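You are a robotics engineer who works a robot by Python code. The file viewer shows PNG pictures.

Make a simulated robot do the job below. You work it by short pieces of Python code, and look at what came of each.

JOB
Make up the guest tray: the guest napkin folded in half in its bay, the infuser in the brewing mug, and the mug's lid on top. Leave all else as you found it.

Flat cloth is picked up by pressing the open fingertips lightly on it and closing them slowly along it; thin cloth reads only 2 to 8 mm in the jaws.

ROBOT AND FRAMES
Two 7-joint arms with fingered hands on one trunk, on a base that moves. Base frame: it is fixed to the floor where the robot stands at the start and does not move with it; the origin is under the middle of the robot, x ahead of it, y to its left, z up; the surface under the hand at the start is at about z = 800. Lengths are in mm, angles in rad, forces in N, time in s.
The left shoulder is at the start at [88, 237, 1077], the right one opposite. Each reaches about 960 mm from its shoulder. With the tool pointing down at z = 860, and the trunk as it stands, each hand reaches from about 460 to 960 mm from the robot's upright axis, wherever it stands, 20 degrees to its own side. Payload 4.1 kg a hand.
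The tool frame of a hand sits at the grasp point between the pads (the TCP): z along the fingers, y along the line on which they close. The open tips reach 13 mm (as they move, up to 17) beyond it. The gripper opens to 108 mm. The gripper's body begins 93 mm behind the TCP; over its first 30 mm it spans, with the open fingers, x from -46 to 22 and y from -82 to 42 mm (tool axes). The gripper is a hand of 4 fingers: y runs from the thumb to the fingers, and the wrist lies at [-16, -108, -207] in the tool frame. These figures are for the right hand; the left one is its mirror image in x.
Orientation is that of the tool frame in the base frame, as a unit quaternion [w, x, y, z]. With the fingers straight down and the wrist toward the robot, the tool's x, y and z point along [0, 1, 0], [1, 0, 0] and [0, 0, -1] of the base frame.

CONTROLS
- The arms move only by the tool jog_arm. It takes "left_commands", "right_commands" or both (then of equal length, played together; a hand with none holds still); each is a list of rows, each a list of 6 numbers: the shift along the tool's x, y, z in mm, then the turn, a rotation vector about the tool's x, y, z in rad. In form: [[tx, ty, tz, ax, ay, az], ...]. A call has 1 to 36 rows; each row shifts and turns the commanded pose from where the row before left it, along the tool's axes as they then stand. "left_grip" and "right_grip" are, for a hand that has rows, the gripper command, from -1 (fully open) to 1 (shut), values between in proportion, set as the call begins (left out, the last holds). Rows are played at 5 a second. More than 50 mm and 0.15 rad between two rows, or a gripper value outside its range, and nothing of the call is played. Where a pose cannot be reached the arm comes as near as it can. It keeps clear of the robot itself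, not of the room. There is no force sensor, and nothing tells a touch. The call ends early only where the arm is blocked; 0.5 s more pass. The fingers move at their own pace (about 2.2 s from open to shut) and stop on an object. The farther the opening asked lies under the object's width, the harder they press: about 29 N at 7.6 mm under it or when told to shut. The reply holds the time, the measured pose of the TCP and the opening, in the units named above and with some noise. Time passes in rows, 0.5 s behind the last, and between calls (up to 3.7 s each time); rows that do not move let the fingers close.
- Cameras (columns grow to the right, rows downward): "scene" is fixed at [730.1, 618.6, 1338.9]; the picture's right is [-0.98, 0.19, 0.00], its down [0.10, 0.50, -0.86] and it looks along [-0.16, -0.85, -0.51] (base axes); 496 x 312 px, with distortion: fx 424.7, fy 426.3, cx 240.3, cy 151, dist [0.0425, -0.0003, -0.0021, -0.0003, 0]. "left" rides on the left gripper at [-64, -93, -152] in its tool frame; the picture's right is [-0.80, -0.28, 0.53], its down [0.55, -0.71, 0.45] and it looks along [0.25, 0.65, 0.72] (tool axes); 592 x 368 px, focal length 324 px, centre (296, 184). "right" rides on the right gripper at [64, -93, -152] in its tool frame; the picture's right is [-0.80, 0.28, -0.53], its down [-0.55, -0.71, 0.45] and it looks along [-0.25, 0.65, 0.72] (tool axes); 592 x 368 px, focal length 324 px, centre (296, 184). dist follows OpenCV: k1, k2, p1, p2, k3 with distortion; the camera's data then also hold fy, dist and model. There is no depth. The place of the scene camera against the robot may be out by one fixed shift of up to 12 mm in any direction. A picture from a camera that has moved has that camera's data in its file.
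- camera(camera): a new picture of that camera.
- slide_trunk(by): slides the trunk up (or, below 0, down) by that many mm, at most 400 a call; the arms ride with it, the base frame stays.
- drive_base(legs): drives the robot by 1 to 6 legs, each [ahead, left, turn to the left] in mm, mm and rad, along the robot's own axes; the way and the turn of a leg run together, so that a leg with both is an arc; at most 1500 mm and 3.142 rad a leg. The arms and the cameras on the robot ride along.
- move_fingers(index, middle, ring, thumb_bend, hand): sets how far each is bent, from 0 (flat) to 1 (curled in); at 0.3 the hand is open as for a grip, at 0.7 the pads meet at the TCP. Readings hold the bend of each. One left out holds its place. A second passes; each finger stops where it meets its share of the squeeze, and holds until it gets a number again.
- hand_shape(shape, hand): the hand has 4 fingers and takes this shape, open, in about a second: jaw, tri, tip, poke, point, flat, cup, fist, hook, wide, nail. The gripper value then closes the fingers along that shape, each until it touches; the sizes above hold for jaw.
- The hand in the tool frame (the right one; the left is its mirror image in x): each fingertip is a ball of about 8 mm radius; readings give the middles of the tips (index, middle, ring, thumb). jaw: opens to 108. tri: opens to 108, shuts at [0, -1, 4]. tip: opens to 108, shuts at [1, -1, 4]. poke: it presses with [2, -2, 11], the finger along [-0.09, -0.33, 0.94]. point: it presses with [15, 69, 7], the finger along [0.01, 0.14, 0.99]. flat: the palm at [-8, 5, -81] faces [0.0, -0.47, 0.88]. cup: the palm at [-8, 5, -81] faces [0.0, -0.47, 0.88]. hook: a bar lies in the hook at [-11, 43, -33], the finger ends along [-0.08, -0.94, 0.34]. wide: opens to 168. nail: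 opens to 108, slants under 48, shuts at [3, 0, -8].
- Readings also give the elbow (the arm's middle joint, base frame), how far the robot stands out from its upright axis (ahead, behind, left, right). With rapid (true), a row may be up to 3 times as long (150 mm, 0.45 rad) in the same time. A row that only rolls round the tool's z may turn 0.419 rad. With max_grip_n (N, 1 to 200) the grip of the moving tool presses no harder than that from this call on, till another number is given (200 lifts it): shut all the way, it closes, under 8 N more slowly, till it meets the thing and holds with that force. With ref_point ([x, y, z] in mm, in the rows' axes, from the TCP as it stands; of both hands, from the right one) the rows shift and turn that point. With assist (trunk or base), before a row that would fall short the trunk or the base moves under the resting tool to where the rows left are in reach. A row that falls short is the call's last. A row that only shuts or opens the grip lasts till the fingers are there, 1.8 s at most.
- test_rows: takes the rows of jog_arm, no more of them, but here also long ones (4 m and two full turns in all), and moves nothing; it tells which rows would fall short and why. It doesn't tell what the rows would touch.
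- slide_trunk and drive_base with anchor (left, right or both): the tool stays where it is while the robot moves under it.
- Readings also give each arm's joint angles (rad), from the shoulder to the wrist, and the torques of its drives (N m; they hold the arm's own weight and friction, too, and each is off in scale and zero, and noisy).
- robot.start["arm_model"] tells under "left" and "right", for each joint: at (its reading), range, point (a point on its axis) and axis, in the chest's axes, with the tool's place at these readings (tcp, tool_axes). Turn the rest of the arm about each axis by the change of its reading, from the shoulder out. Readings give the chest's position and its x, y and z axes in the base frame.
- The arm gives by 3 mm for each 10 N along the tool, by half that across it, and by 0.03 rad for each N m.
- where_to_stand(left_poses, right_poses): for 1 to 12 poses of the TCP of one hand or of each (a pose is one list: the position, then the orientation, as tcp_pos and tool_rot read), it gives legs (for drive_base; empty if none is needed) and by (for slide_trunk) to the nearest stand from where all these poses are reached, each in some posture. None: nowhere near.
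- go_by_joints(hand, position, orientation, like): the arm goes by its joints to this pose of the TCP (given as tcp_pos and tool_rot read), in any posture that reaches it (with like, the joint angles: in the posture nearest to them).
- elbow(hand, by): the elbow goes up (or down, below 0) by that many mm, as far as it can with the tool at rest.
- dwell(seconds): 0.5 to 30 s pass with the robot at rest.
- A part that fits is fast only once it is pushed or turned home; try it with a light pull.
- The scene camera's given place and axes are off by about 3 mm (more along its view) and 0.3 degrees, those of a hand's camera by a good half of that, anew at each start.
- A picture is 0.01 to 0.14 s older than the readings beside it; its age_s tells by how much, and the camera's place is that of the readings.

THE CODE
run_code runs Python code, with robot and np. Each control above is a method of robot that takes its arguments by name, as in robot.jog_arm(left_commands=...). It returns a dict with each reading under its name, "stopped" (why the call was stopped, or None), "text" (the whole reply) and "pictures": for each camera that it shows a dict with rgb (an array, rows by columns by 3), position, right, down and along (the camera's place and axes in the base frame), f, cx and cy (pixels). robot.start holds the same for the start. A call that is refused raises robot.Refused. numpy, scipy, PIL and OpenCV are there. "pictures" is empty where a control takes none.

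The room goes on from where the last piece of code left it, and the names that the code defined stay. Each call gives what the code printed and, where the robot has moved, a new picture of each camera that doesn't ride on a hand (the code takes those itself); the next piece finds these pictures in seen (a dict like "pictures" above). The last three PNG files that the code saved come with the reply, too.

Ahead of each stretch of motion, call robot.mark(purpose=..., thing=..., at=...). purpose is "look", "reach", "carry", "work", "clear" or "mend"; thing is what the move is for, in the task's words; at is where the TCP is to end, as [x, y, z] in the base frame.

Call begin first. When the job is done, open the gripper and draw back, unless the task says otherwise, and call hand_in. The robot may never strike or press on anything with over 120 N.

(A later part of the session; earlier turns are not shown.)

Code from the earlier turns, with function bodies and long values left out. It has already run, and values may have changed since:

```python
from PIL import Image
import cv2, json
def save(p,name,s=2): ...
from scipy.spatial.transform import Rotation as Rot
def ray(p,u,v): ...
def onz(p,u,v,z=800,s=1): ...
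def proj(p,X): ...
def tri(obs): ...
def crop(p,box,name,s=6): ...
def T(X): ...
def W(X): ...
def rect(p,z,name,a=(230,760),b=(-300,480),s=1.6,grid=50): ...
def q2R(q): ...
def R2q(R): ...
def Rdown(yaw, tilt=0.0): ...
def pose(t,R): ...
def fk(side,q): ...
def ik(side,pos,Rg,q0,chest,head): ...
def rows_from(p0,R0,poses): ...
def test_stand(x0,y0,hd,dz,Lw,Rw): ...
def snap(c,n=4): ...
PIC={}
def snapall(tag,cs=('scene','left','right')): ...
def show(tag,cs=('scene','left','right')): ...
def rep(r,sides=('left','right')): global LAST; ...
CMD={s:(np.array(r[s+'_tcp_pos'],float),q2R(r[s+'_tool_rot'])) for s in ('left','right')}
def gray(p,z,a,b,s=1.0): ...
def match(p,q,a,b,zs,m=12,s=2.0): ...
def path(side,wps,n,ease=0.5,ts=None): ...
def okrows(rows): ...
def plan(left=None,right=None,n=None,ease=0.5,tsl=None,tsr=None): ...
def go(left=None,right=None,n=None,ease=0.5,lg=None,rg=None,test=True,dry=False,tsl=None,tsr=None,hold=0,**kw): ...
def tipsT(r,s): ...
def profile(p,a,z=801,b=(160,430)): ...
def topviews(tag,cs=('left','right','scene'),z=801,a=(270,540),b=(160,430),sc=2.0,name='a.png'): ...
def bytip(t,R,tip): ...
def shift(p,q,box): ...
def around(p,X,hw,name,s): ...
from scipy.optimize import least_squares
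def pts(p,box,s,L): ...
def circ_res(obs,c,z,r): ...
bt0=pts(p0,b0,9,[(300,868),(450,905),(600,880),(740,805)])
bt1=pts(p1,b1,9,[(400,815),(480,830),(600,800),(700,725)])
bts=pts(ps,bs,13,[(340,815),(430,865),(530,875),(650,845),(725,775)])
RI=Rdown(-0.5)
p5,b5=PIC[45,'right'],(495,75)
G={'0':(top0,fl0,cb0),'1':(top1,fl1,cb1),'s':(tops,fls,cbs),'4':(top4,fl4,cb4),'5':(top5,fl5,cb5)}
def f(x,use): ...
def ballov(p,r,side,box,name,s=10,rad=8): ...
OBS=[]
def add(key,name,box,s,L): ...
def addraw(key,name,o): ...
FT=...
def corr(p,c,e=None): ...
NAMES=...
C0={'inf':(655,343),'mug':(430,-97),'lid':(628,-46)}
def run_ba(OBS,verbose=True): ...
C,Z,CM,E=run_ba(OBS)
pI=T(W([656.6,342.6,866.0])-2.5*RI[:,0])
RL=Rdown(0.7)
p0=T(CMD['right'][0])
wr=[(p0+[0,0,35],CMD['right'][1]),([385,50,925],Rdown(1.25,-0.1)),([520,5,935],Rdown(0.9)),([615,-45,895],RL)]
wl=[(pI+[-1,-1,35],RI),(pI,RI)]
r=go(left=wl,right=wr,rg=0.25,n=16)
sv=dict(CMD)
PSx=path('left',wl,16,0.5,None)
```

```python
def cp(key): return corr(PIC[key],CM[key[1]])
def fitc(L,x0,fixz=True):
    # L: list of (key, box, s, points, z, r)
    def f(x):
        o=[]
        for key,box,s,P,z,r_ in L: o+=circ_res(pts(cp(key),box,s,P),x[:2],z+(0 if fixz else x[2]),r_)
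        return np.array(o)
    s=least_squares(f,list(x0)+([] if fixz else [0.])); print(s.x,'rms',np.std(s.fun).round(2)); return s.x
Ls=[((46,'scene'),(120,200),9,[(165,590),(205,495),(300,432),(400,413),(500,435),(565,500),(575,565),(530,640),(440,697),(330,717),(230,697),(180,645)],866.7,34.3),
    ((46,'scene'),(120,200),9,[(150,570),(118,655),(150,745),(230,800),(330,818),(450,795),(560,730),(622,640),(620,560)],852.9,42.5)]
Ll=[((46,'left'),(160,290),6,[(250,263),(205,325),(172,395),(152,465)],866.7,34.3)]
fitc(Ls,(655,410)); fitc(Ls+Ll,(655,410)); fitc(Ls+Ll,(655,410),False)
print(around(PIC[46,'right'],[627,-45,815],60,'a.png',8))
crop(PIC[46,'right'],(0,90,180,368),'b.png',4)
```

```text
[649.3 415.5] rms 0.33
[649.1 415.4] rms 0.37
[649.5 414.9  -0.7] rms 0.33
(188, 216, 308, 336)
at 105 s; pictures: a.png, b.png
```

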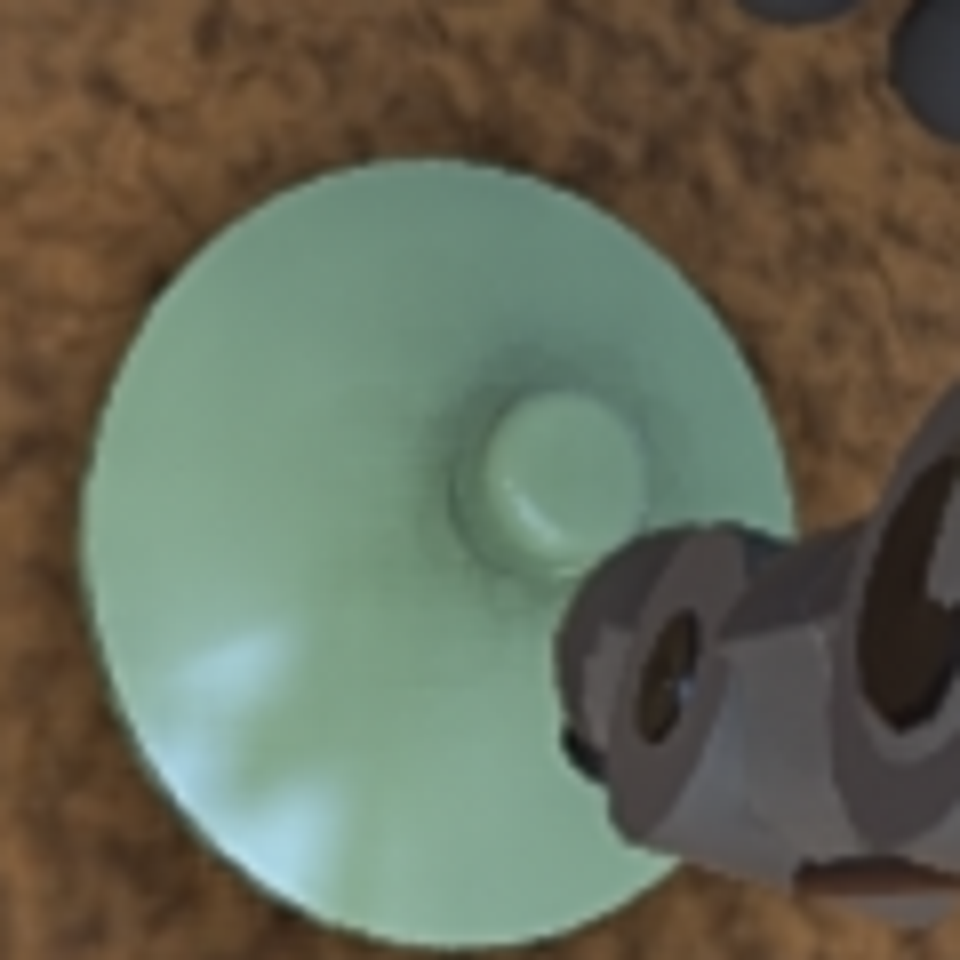

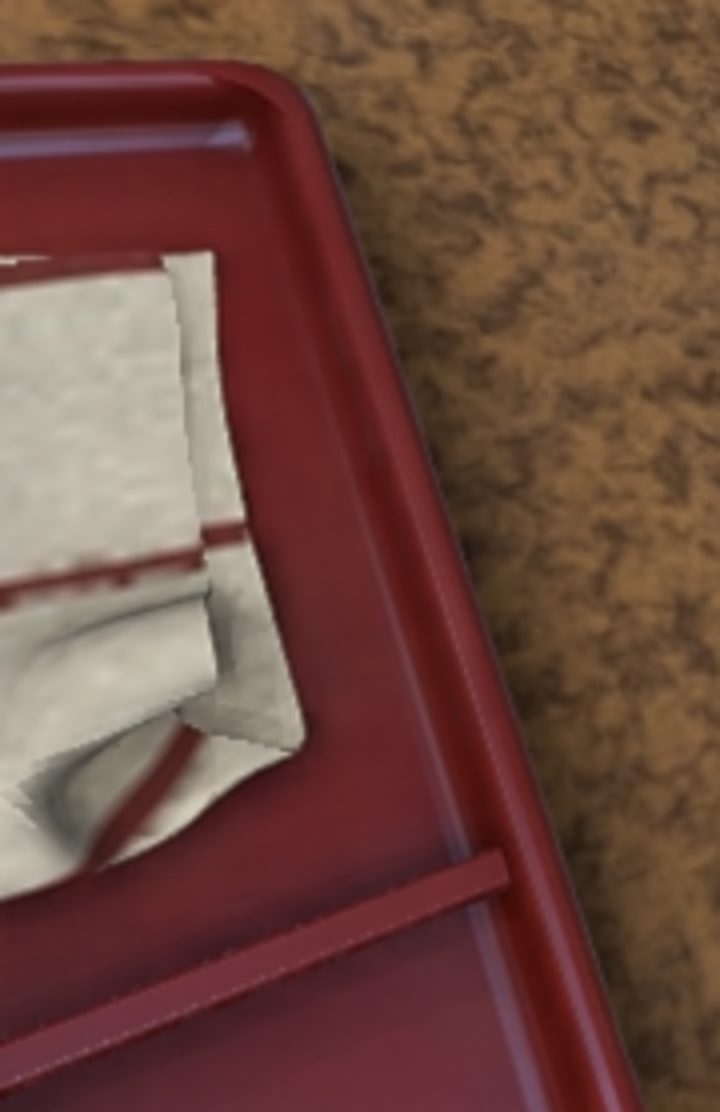

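```python
add((46,'right'),'lo',(188,216),8,[(82,540),(105,400),(170,280),(290,187),(430,156),(560,182),(680,270),(760,390),(795,520),(670,870),(570,930),(450,950),(320,920),(200,830),(115,690)])
add((46,'right'),'lk',(188,216),8,[(565,391),(620,413),(646,470),(510,410),(480,450)])
C,Z,CM,E=run_ba(OBS)
RI=Rdown(-0.4)
pI=T(W([649.3,415.3,866.0])-2.5*RI[:,0])
p0=T(CMD['left'][0])
wl=[(p0+[0,0,26],CMD['left'][1]),((p0+pI)/2+[0,0,42],Rdown(-0.45)),(pI+[0,0,38],RI)]
go(left=wl+[(pI,RI),(pI+[-5,-10,60],RI),([560,200,1000],Rdown(-0.6)),([429,-94,1000],Rdown(-0.8)),([429,-94,915],Rdown(-0.8))],dry=True)
```

```text
rms 0.40542535690998954
inf [656.3 342.6] [1.2 0.8]
mug [429.  -93.8] [0.9 1.5]
lid [626.8 -46.7] [1.1 0.9]
itop [866.7  34.3] [1.4 0.2]
ifl [852.9  42.4] [1.4 0.3]
icb [854.9  34.2] [1.4 0.3]
ibt [801.   30.1] [0.9 1.4]
mo [899.7  41.1] [1.4 0.3]
mi [899.6  36.7] [1.4 0.2]
lo [808.8  38.2] [1.5 0.2]
lk [830.3   8. ] [1.5 0.2]
left [ 0.2 -1.2  5. ] [-0.3  0.2  1.1]
right [-1.1 -0.5 -2. ] [-1.2  1.  -1. ]
scene [-0.9 -1.4  0.5] [-2.6  1.5 -0. ]
TEST 28 every row is in reach
left fingertips at the last pose, as now bent (base frame): [[370.0, -306.0, 910.0], [388.0, -299.0, 911.0], [381.0, -235.0, 975.0], [345.0, -201.0, 912.0]]
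at 105 s; pictures: scene
```

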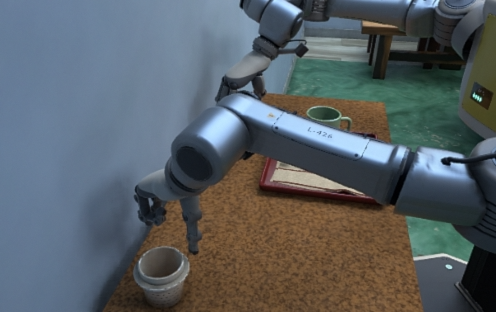

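```python
pL=T(W([626.8,-46.7,830.5])-(-0.6*RL[:,0]+1.5*RL[:,1]))
robot.mark(purpose='mend',thing='infuser',at=W(wl[-1][0]).tolist())
r=go(left=wl,right=[(pL+[-1,0,25],RL),(pL,RL)],n=8); print(tipsT(LAST,'left')); print(tipsT(LAST,'right'))
snapall(47); show(47)
```

```text
rows 8
t 107.0 stopped None base [-86.1, -101.1, -0.001] chest [-80.4, -100.6, 1069.6]
left T [649.5 412.6 906. ] err [ 1.1 -0.4  2. ] roterr [-0.003, 0.003, -0.004] w 91.8 bend [0.36, 0.36, 0.95, 0.37]
   tips [[-9.2, 53.8, 5.1], [10.4, 54.1, 3.9], [26.5, -7.4, -59.9], [5.8, -52.9, 2.6]] q [1.367, 0.771, -0.993, 1.026, 1.623, -1.119, -0.33] tau [29.43, 11.58, 9.01, 0.21, -0.66, 0.5, -0.04] elb [ 214.9  406.4 1079.8]
right T [626.5 -45.8 832.2] err [1.2 1.4 1.7] roterr [0.002, 0.001, 0.0] w 39.7 bend [0.55, 0.55, 0.55, 0.56]
   tips [[8.7, 27.8, 3.9], [-9.9, 27.6, 3.9], [-27.8, 28.1, 1.0], [-2.2, -27.9, 2.8]] q [1.115, 1.087, -0.995, 1.782, -2.039, 1.098, -2.466] tau [24.04, 10.09, 12.1, 0.36, 0.37, -0.68, -0.03] elb [ 485.9 -456.7 1048.7]
[[695.3 382.9 900.9]
 [703.3 400.8 902. ]
 [653.2 440.  965.8]
 [603.1 438.7 903.5]]
[[642.2 -21.2 828.3]
 [654.  -35.5 828.3]
 [665.9 -48.9 831.1]
 [606.6 -65.4 829.4]]
at 107 s; pictures: scene, scene.png, left.png, right.png
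```

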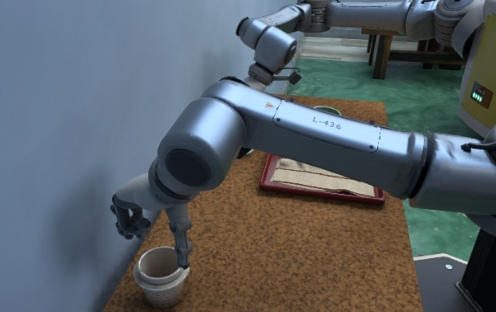

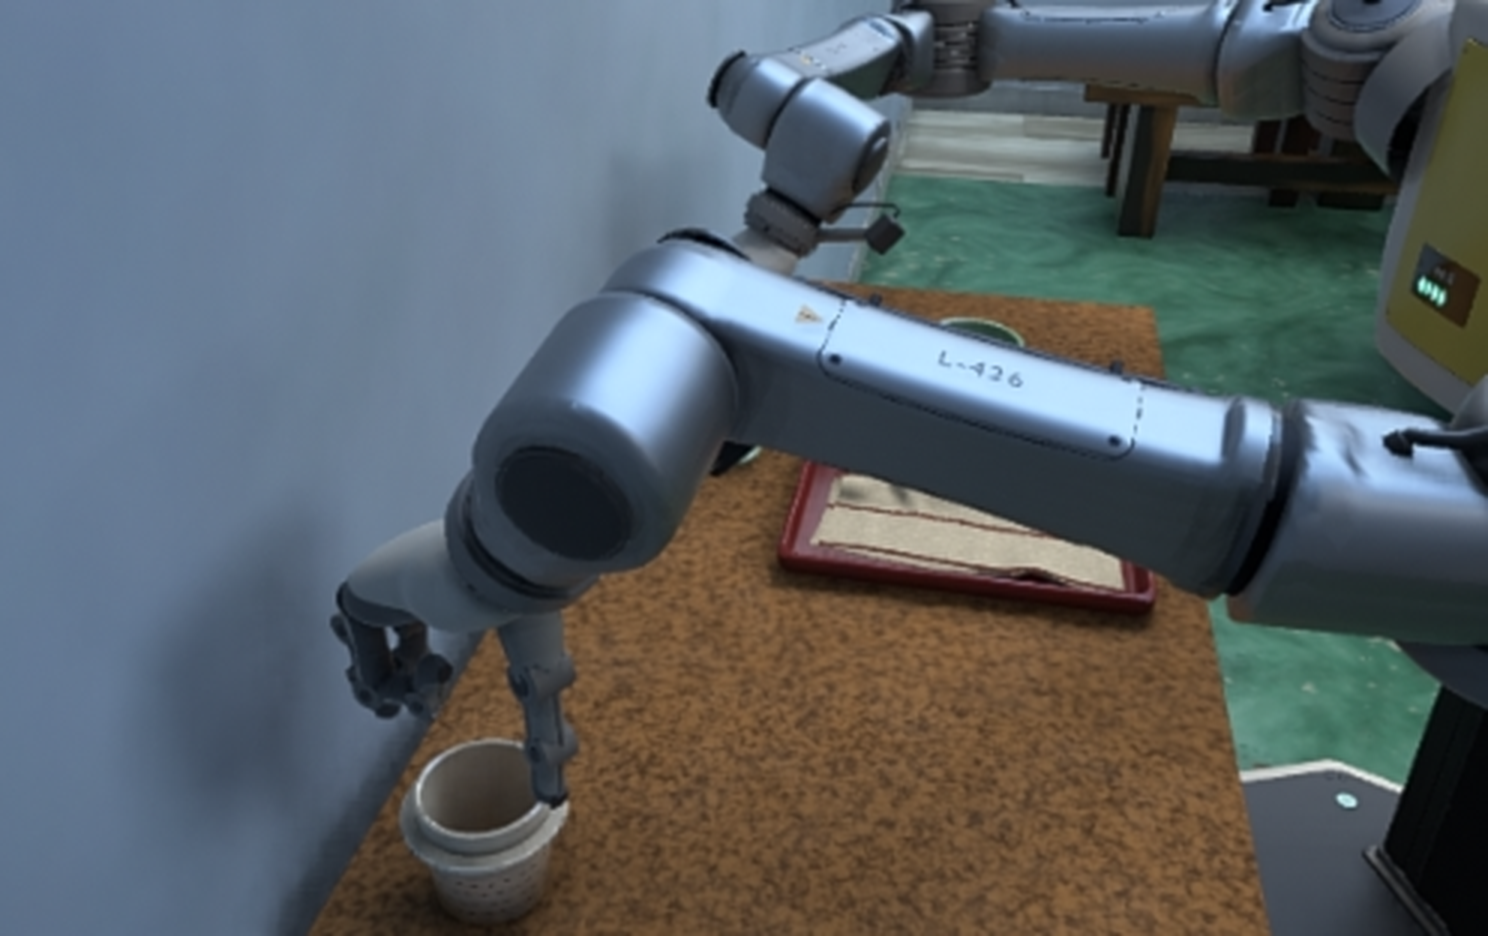

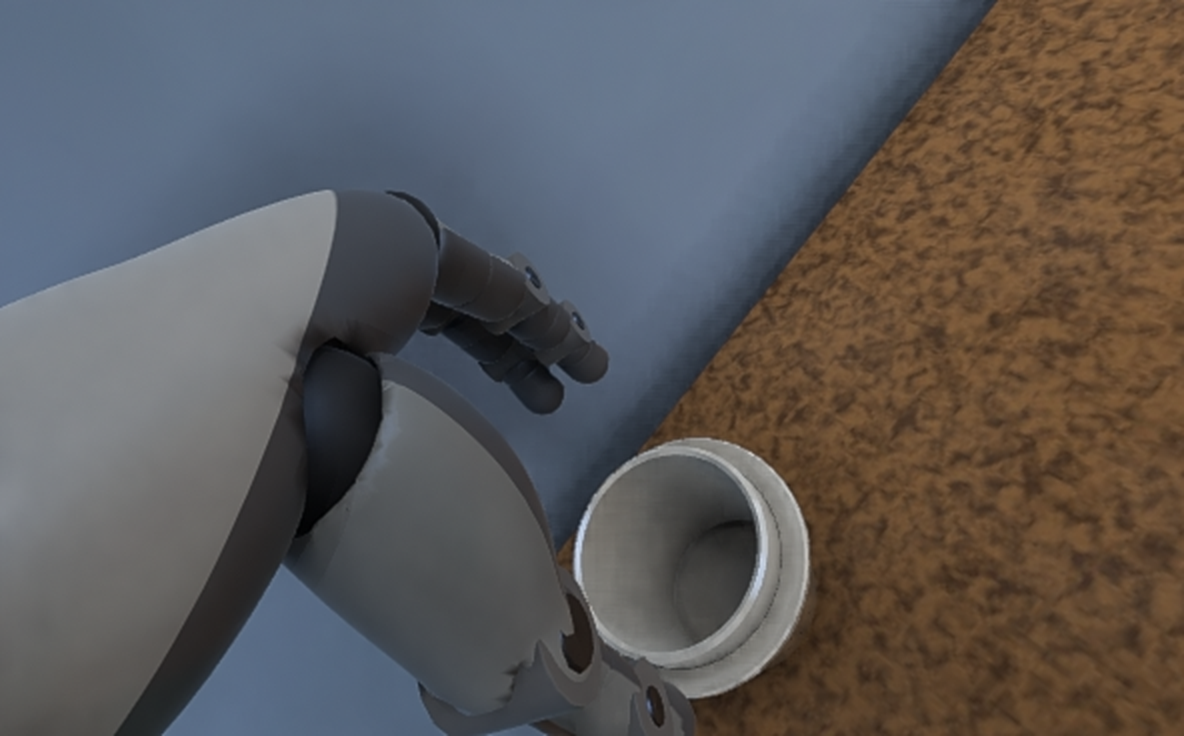

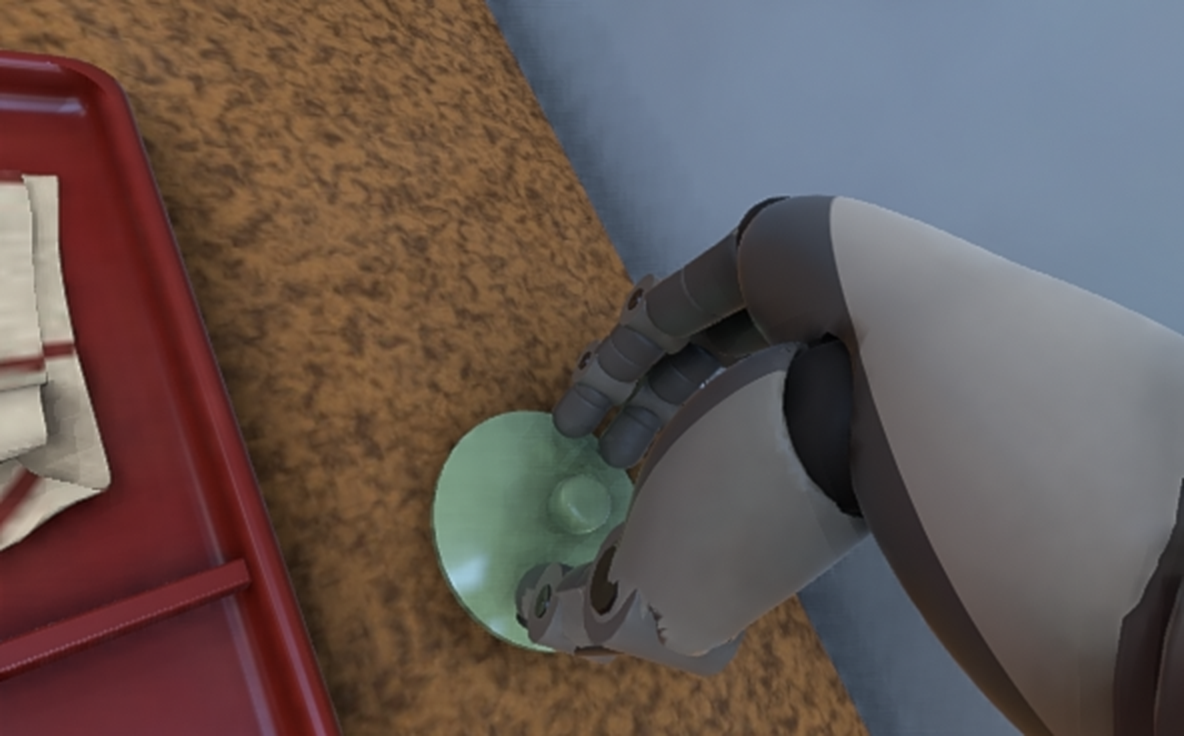

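```python
def circov(key,circs,X,hw,name,s):
    p=cp(key);u,v=proj(p,W(np.array([X],float)))[0]; box=(int(u-hw),int(v-hw),int(u+hw),int(v+hw))
    im=Image.fromarray(np.asarray(p['rgb']).astype(np.uint8)).crop(box); im=np.array(im.resize((im.width*s,im.height*s),Image.BICUBIC))
    th=np.linspace(0,2*np.pi,72)
    for a_,b_,z_,r_ in circs:
        uv=(proj(p,W(np.c_[a_+r_*np.cos(th),b_+r_*np.sin(th),np.full(72,z_)]))-box[:2]+.5)*s-.5
        for q in uv: cv2.circle(im,(int(round(q[0])),int(round(q[1]))),2,(255,0,0),-1)
    Image.fromarray(im).save(name); return box
print(circov((47,'left'),[(649.3,415.3,866.7,34.3),(649.3,415.3,852.9,42.4)],[649.3,415.3,860],72,'a.png',7))
print(circov((47,'right'),[(626.8,-46.7,808.8,38.2),(626.8,-46.7,830.3,8)],[626.8,-46.7,815],70,'b.png',7))
```

```text
(263, 205, 407, 349)
(208, 187, 348, 327)
at 107 s; pictures: a.png, b.png
```

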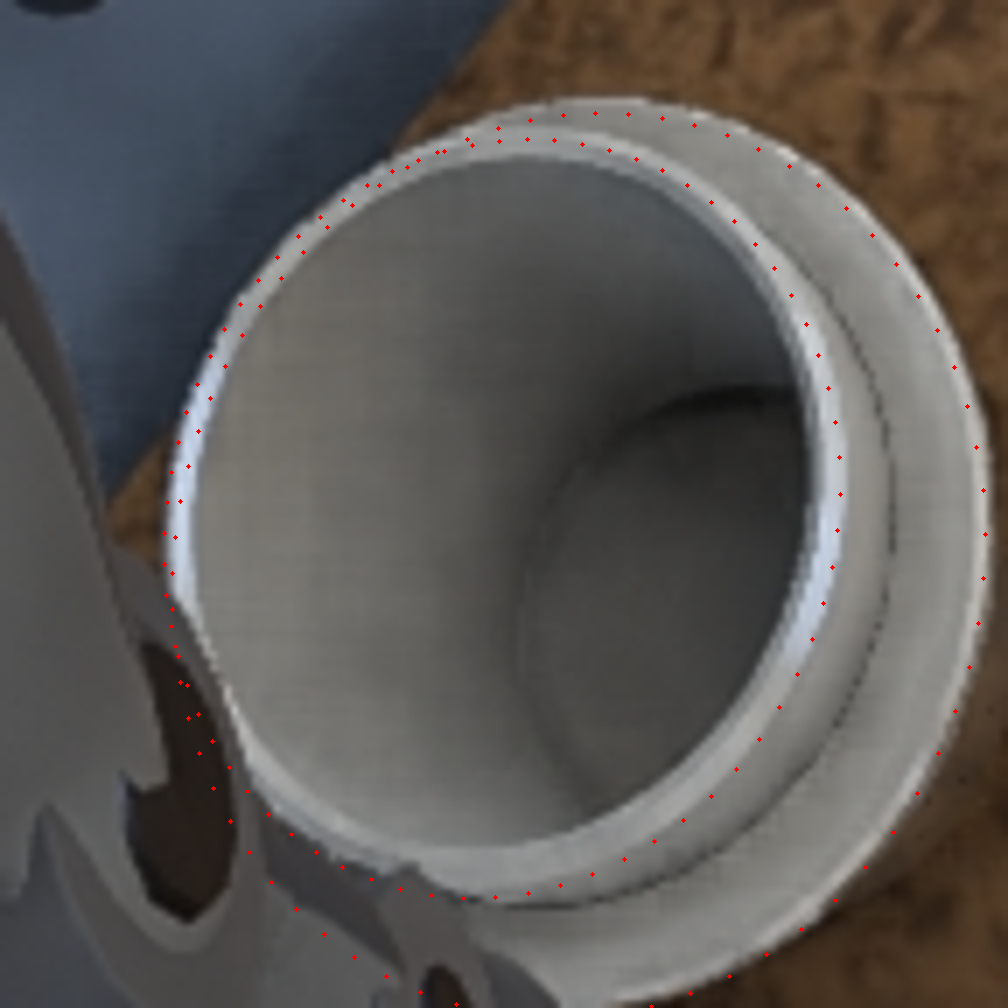

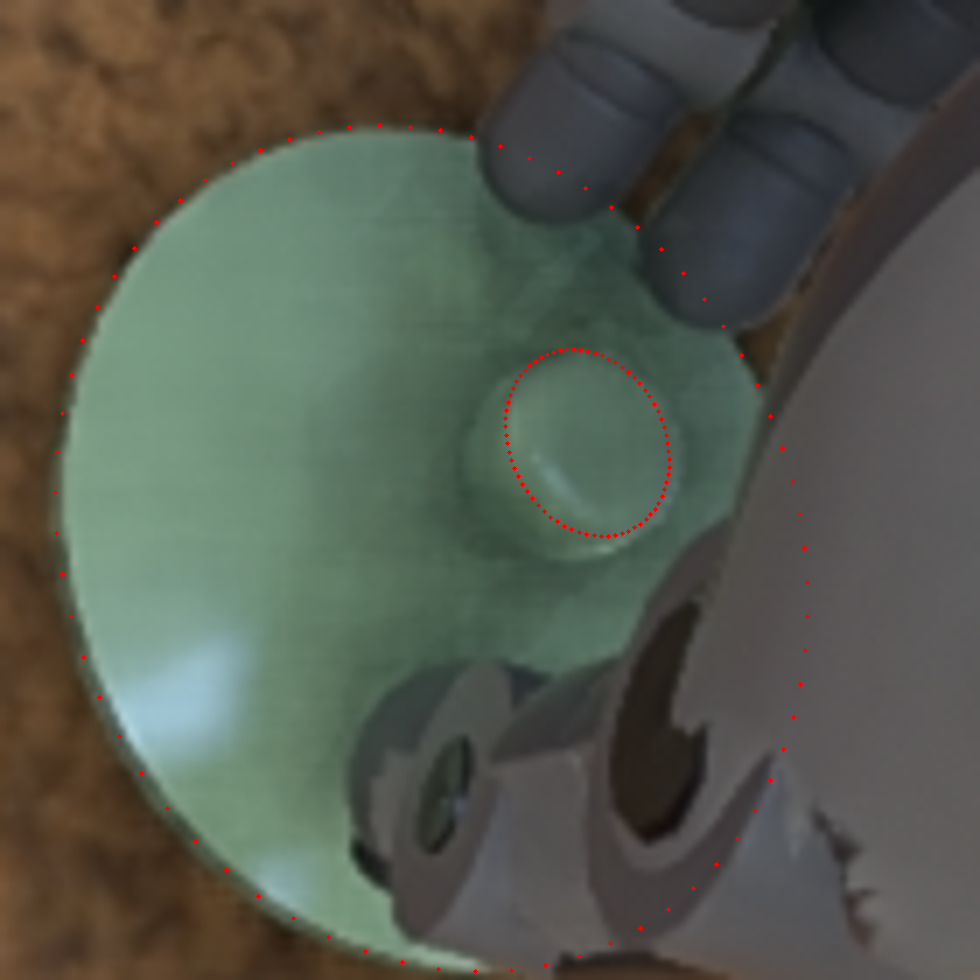

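```python
pI=T(W([649.3,414.4,865.2])-2.5*RI[:,0])
robot.mark(purpose='reach',thing='infuser',at=W(pI).tolist())
r=go(left=[(pI,RI)],n=5); print(tipsT(LAST,'left'))
snapall(48,('left','scene')); show(48,('left',))
print(circov((48,'left'),[(649.8,414.4,866.7,34.3),(649.8,414.4,852.9,42.4)],[649.3,415.3,860],90,'a.png',6))
```

```text
rows 5
t 108.5 stopped None base [-86.1, -101.1, -0.001] chest [-80.4, -100.7, 1069.6]
left T [647.5 412.5 866.9] err [-0.8  0.4  1.7] roterr [-0.003, 0.003, -0.004] w 91.8 bend [0.36, 0.36, 0.95, 0.37]
   tips [[-9.2, 53.8, 5.1], [10.4, 54.1, 3.9], [26.5, -7.4, -59.9], [5.8, -52.9, 2.6]] q [1.312, 0.756, -0.993, 1.033, 1.597, -1.073, -0.339] tau [28.42, 12.07, 8.48, 1.59, -0.79, 0.48, -0.07] elb [ 213.6  410.6 1055.1]
[[693.4 382.9 861.8]
 [701.4 400.8 862.9]
 [651.3 440.  926.7]
 [601.2 438.6 864.4]]
(210, 167, 390, 347)
at 108 s; pictures: scene, left.png, a.png
```

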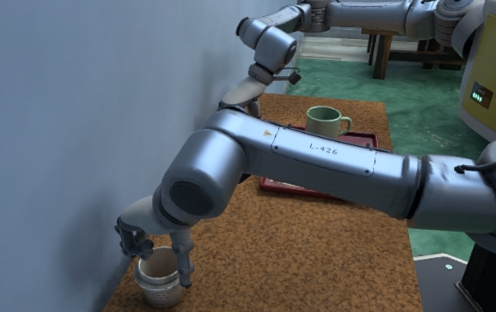

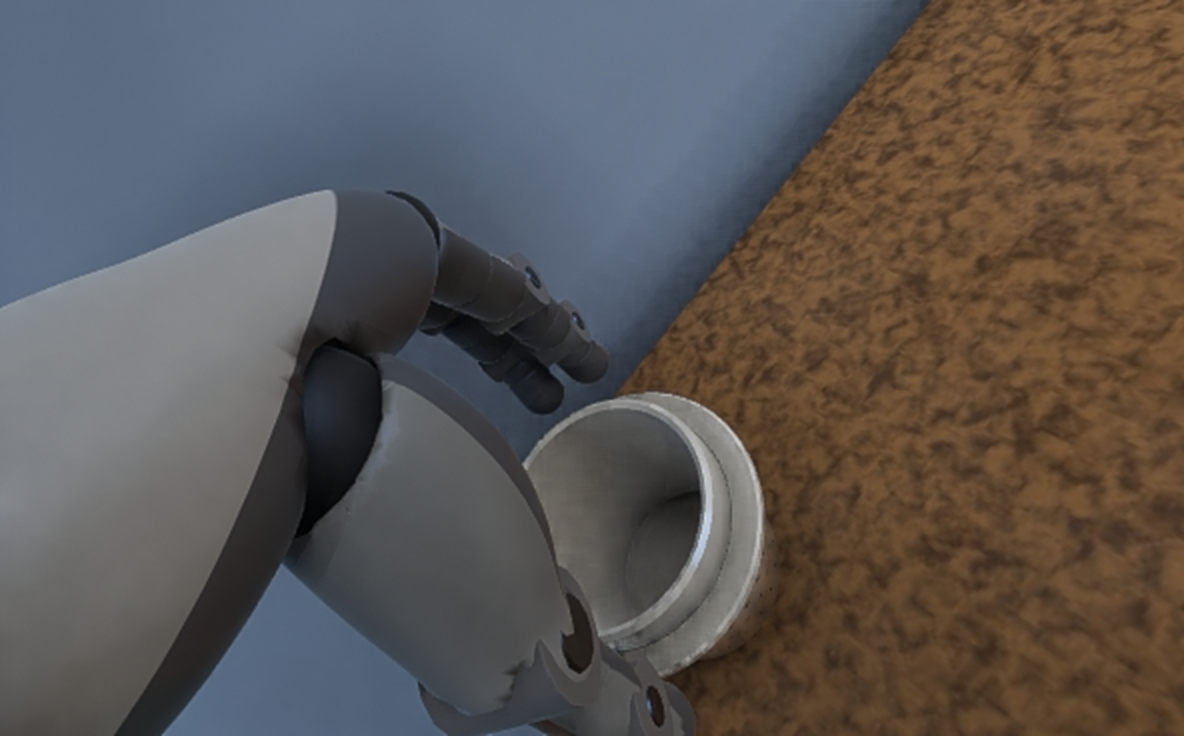

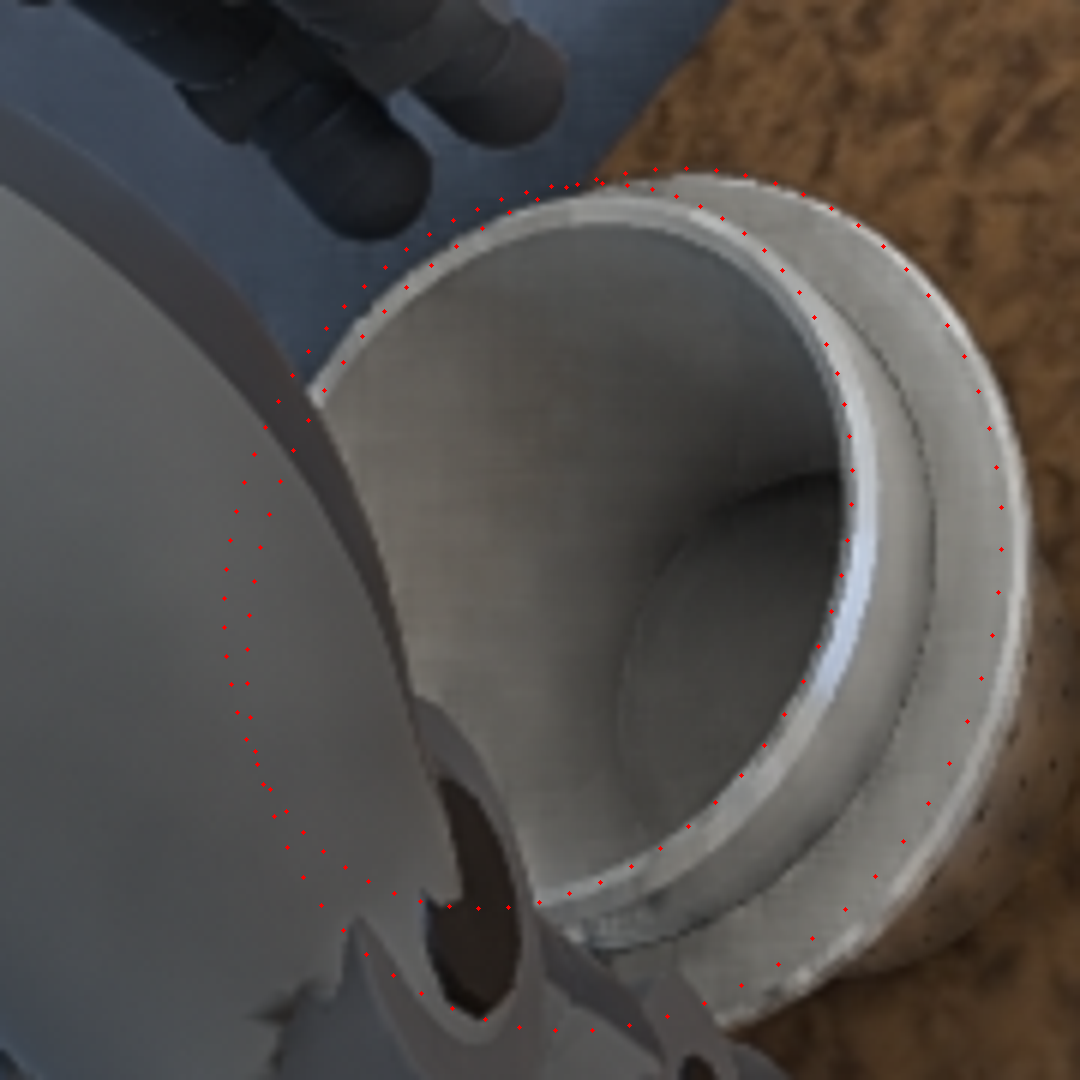

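```python
L47=[((47,'left'),(263,205),7,[(167,520),(190,400),(260,275),(380,170),(520,126),(650,150),(770,240),(835,380),(847,490),(815,630),(730,760),(620,850),(490,880)],866.7,34.3),
     ((47,'left'),(263,205),7,[(500,115),(610,97),(730,120),(850,200),(945,320),(990,470),(985,610),(935,760),(830,900),(700,985)],852.9,42.4)]
L48=[((48,'left'),(210,167),6,[(308,392),(380,300),(480,228),(600,195),(720,215),(820,300),(870,420),(877,530),(845,660),(770,785),(660,885),(560,925)],866.7,34.3),
     ((48,'left'),(210,167),6,[(620,182),(710,173),(820,198),(930,280),(1005,400),(1032,540),(1015,680),(960,820),(870,935),(760,1015)],852.9,42.4)]
fitc(L47,(650,414));fitc(L48,(650,414));fitc(L47,(650,414),False);fitc(L48,(650,414),False);fitc(L47+L48,(650,414),False);fitc(L47+L48+Ls,(650,414),False)
for k in (47,48):
    p=PIC[k,'left'];print(T(p['position']),p.get('age_s'))
pp=[robot.camera(camera='left') for _ in range(4)]
print([T(q['pictures']['left']['position']) for q in pp]); print(pp[0].keys())
print(np.abs(np.asarray(pp[0]['pictures']['left']['rgb'],float)-PIC[48,'left']['rgb']).mean())
```

```text
[649.7 414. ] rms 0.24
[646.9 413.9] rms 0.22
[649.3 414.    0.8] rms 0.23
[646.8 413.9   0.2] rms 0.22
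[648.7 413.9  -0.6] rms 0.96
[649.3 413.9  -1.6] rms 0.82
[ 538.5  390.5 1058.3] 0.036
[ 535.7  390.2 1018. ] 0.02
[array([ 535.7,  390.2, 1018. ]), array([ 535.7,  390.2, 1018. ]), array([ 535.7,  390.2, 1018. ]), array([ 535.7,  390.2, 1018. ])]
dict_keys(['stopped', 'text', 'taken', 'pictures'])
6.632647253231492
at 108 s; pictures: none, as the robot has not moved
```

```python
robot.mark(purpose='reach',thing='infuser',at=W(pI).tolist())
r=robot.jog_arm(left_commands=[[0.]*6],right_commands=[[0.]*6],left_grip=1,right_grip=1,max_grip_n=12); rep(r)
print(tipsT(LAST,'left')); print(tipsT(LAST,'right'))
snapall(49)
print(circov((49,'left'),[(648,414,866.7,34.3),(648,414,852.9,42.4)],[649.3,415.3,860],90,'a.png',6))
print(circov((49,'right'),[(626.8,-46.7,808.8,38.2),(626.8,-46.7,830.3,8)],[626.8,-46.7,815],70,'b.png',7))
crop(PIC[49,'scene'],(110,200,210,312),'c.png',9)
```

```text
t 110.4 stopped None base [-86.1, -101.1, -0.001] chest [-80.7, -100.7, 1069.6]
left T [647.5 412.4 866.8] err [-0.8  0.3  1.6] roterr [-0.004, 0.001, -0.004] w 65.4 bend [0.47, 0.44, 0.95, 0.46]
   tips [[-9.2, 38.6, 3.3], [9.0, 42.7, 4.1], [26.5, -7.4, -59.9], [3.3, -40.9, 3.0]] q [1.311, 0.757, -0.991, 1.037, 1.597, -1.072, -0.339] tau [26.91, 11.64, 8.27, 1.22, -0.68, 0.12, -0.08] elb [ 213.6  410.6 1055.1]
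right T [626.4 -45.9 832.3] err [1.1 1.3 1.8] roterr [0.002, -0.0, 0.0] w 6.2 bend [0.69, 0.66, 0.71, 0.66]
   tips [[7.8, 8.1, 4.2], [-10.1, 13.4, 4.7], [-27.3, 4.2, 1.1], [0.3, -12.9, 3.7]] q [1.115, 1.087, -0.995, 1.782, -2.039, 1.098, -2.466] tau [22.9, 10.37, 12.04, 0.49, 0.25, -0.73, 0.02] elb [ 485.9 -456.7 1048.7]
[[679.4 388.7 863.6]
 [690.3 403.9 862.7]
 [651.2 439.9 926.6]
 [611.2 431.5 863.8]]
[[627.5 -34.7 828.1]
 [643.1 -45.  827.6]
 [647.2 -64.1 831.2]
 [616.3 -54.  828.6]]
(214, 168, 394, 348)
(208, 186, 348, 326)
at 110 s; pictures: scene, a.png, b.png, c.png
```

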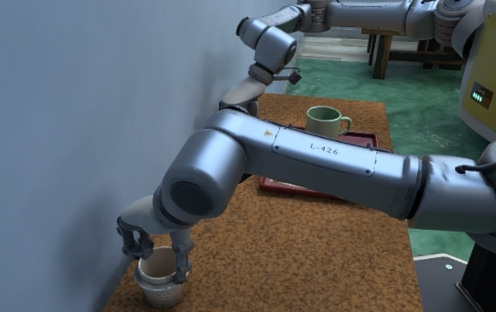

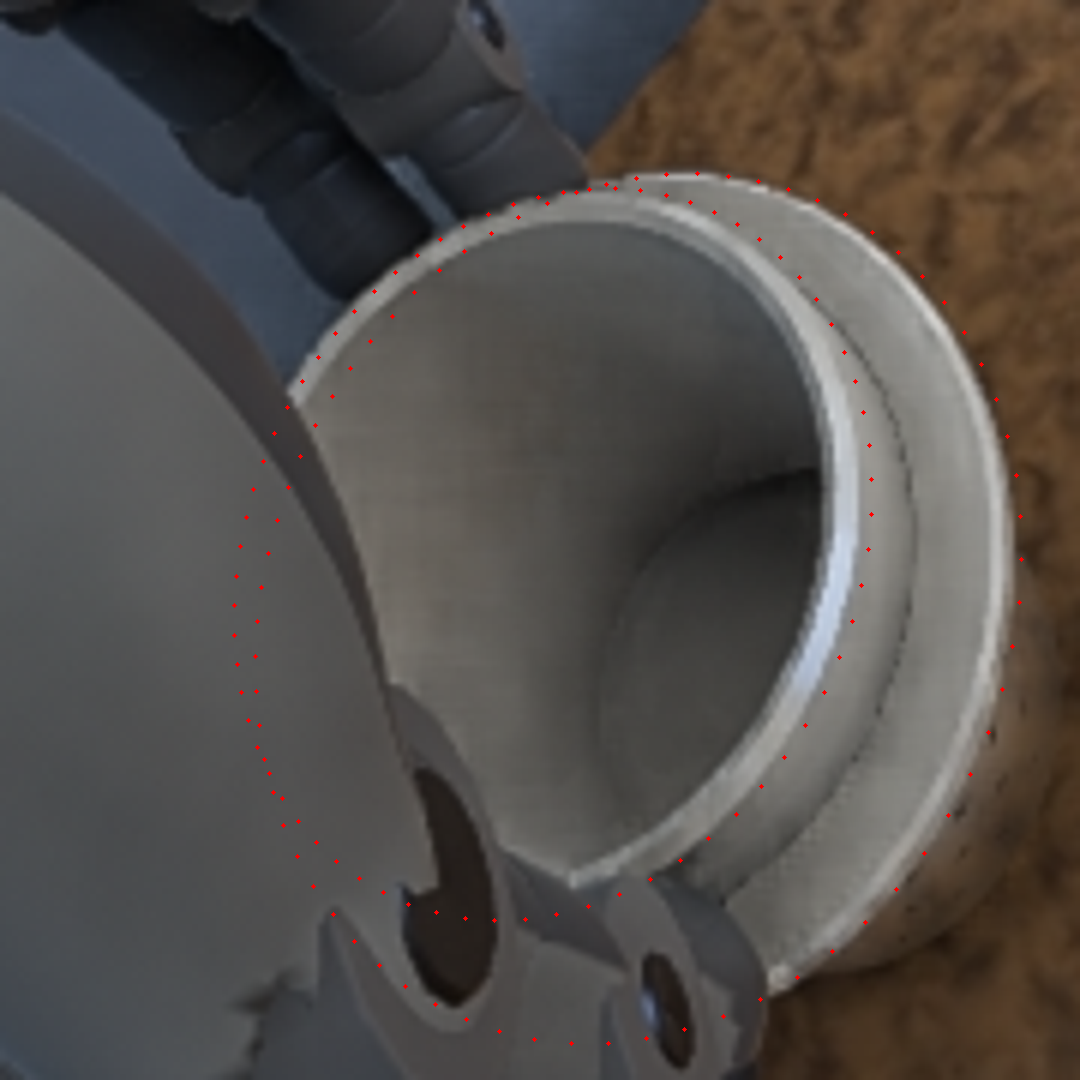

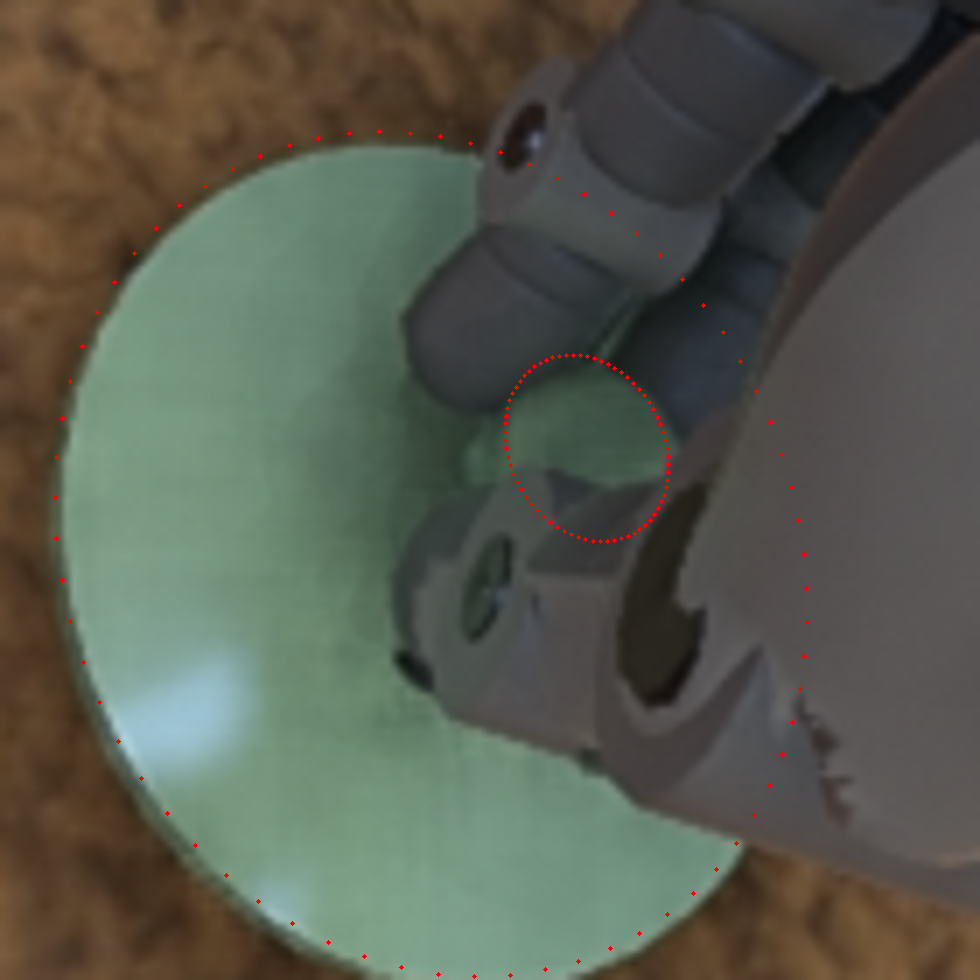

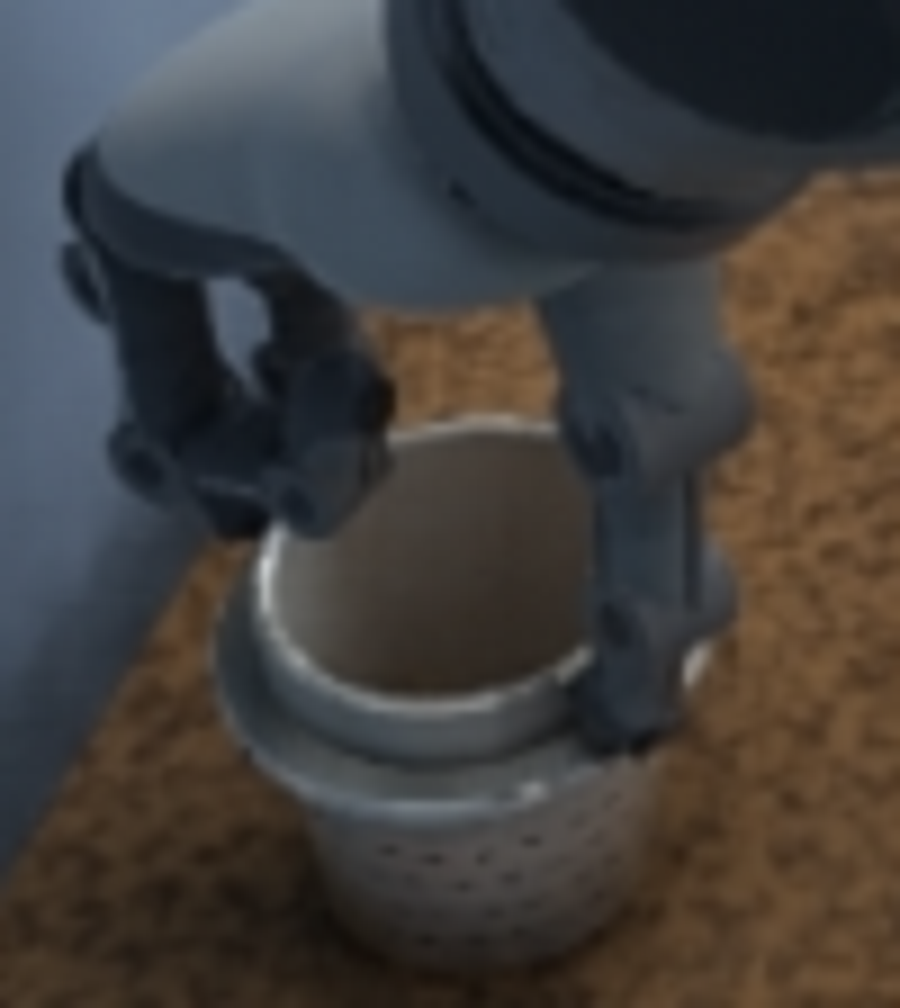

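```python
robot.mark(purpose='carry',thing='infuser',at=W(pI+[-4,-6,40]).tolist())
r=go(left=[(pI+[0,0,15],RI),(pI+[-4,-6,40],RI)],right=[(pL+[0,0,15],RL),(pL+[-1,-6,40],RL)],n=5,ease=.8)
snapall(50)
def intool(side,v): return T(np.array(LAST[side+'_tcp_pos'])+q2R(LAST[side+'_tool_rot'])@np.array(v))
ci=intool('left',[2.5,0,0]); cl=intool('right',[0,0,0])
print(circov((50,'left'),[(ci[0],ci[1],ci[2],34.3),(ci[0],ci[1],ci[2]-13.8,42.4)],ci-[0,0,7],90,'a.png',6))
print(circov((50,'right'),[(cl[0],cl[1],cl[2]-23.5,38.2)],cl-[0,0,17],70,'b.png',7))
save(PIC[50,'scene'],'c.png',3)
```

```text
rows 5
t 111.9 stopped None base [-86.1, -101.1, -0.001] chest [-79.9, -100.1, 1068.7]
left T [643.9 406.9 906.2] err [-0.4  0.8  1. ] roterr [-0.003, 0.003, -0.004] w 62.5 bend [0.47, 0.44, 1.0, 0.48]
   tips [[-10.6, 37.9, 4.0], [9.6, 42.2, 5.4], [27.3, -5.0, -70.7], [4.5, -39.6, 2.9]] q [1.363, 0.798, -1.011, 1.087, 1.625, -1.107, -0.288] tau [29.09, 10.78, 9.73, 0.45, -0.75, 0.6, -0.1] elb [ 208.   413.5 1079.1]
right T [625.2 -52.5 871.6] err [0.9 0.7 1.1] roterr [0.002, 0.001, 0.0] w 7.3 bend [0.7, 0.66, 0.71, 0.67]
   tips [[8.0, 5.8, 3.4], [-10.7, 13.8, 4.2], [-27.3, 4.2, 1.1], [1.1, -12.0, 3.1]] q [1.164, 1.122, -0.967, 1.792, -1.967, 1.145, -2.489] tau [23.16, 9.08, 11.63, -0.31, 0.39, -0.72, 0.09] elb [ 483.9 -464.3 1069.4]
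(216, 170, 396, 350)
(207, 189, 347, 329)
at 112 s; pictures: scene, a.png, b.png, c.png
```

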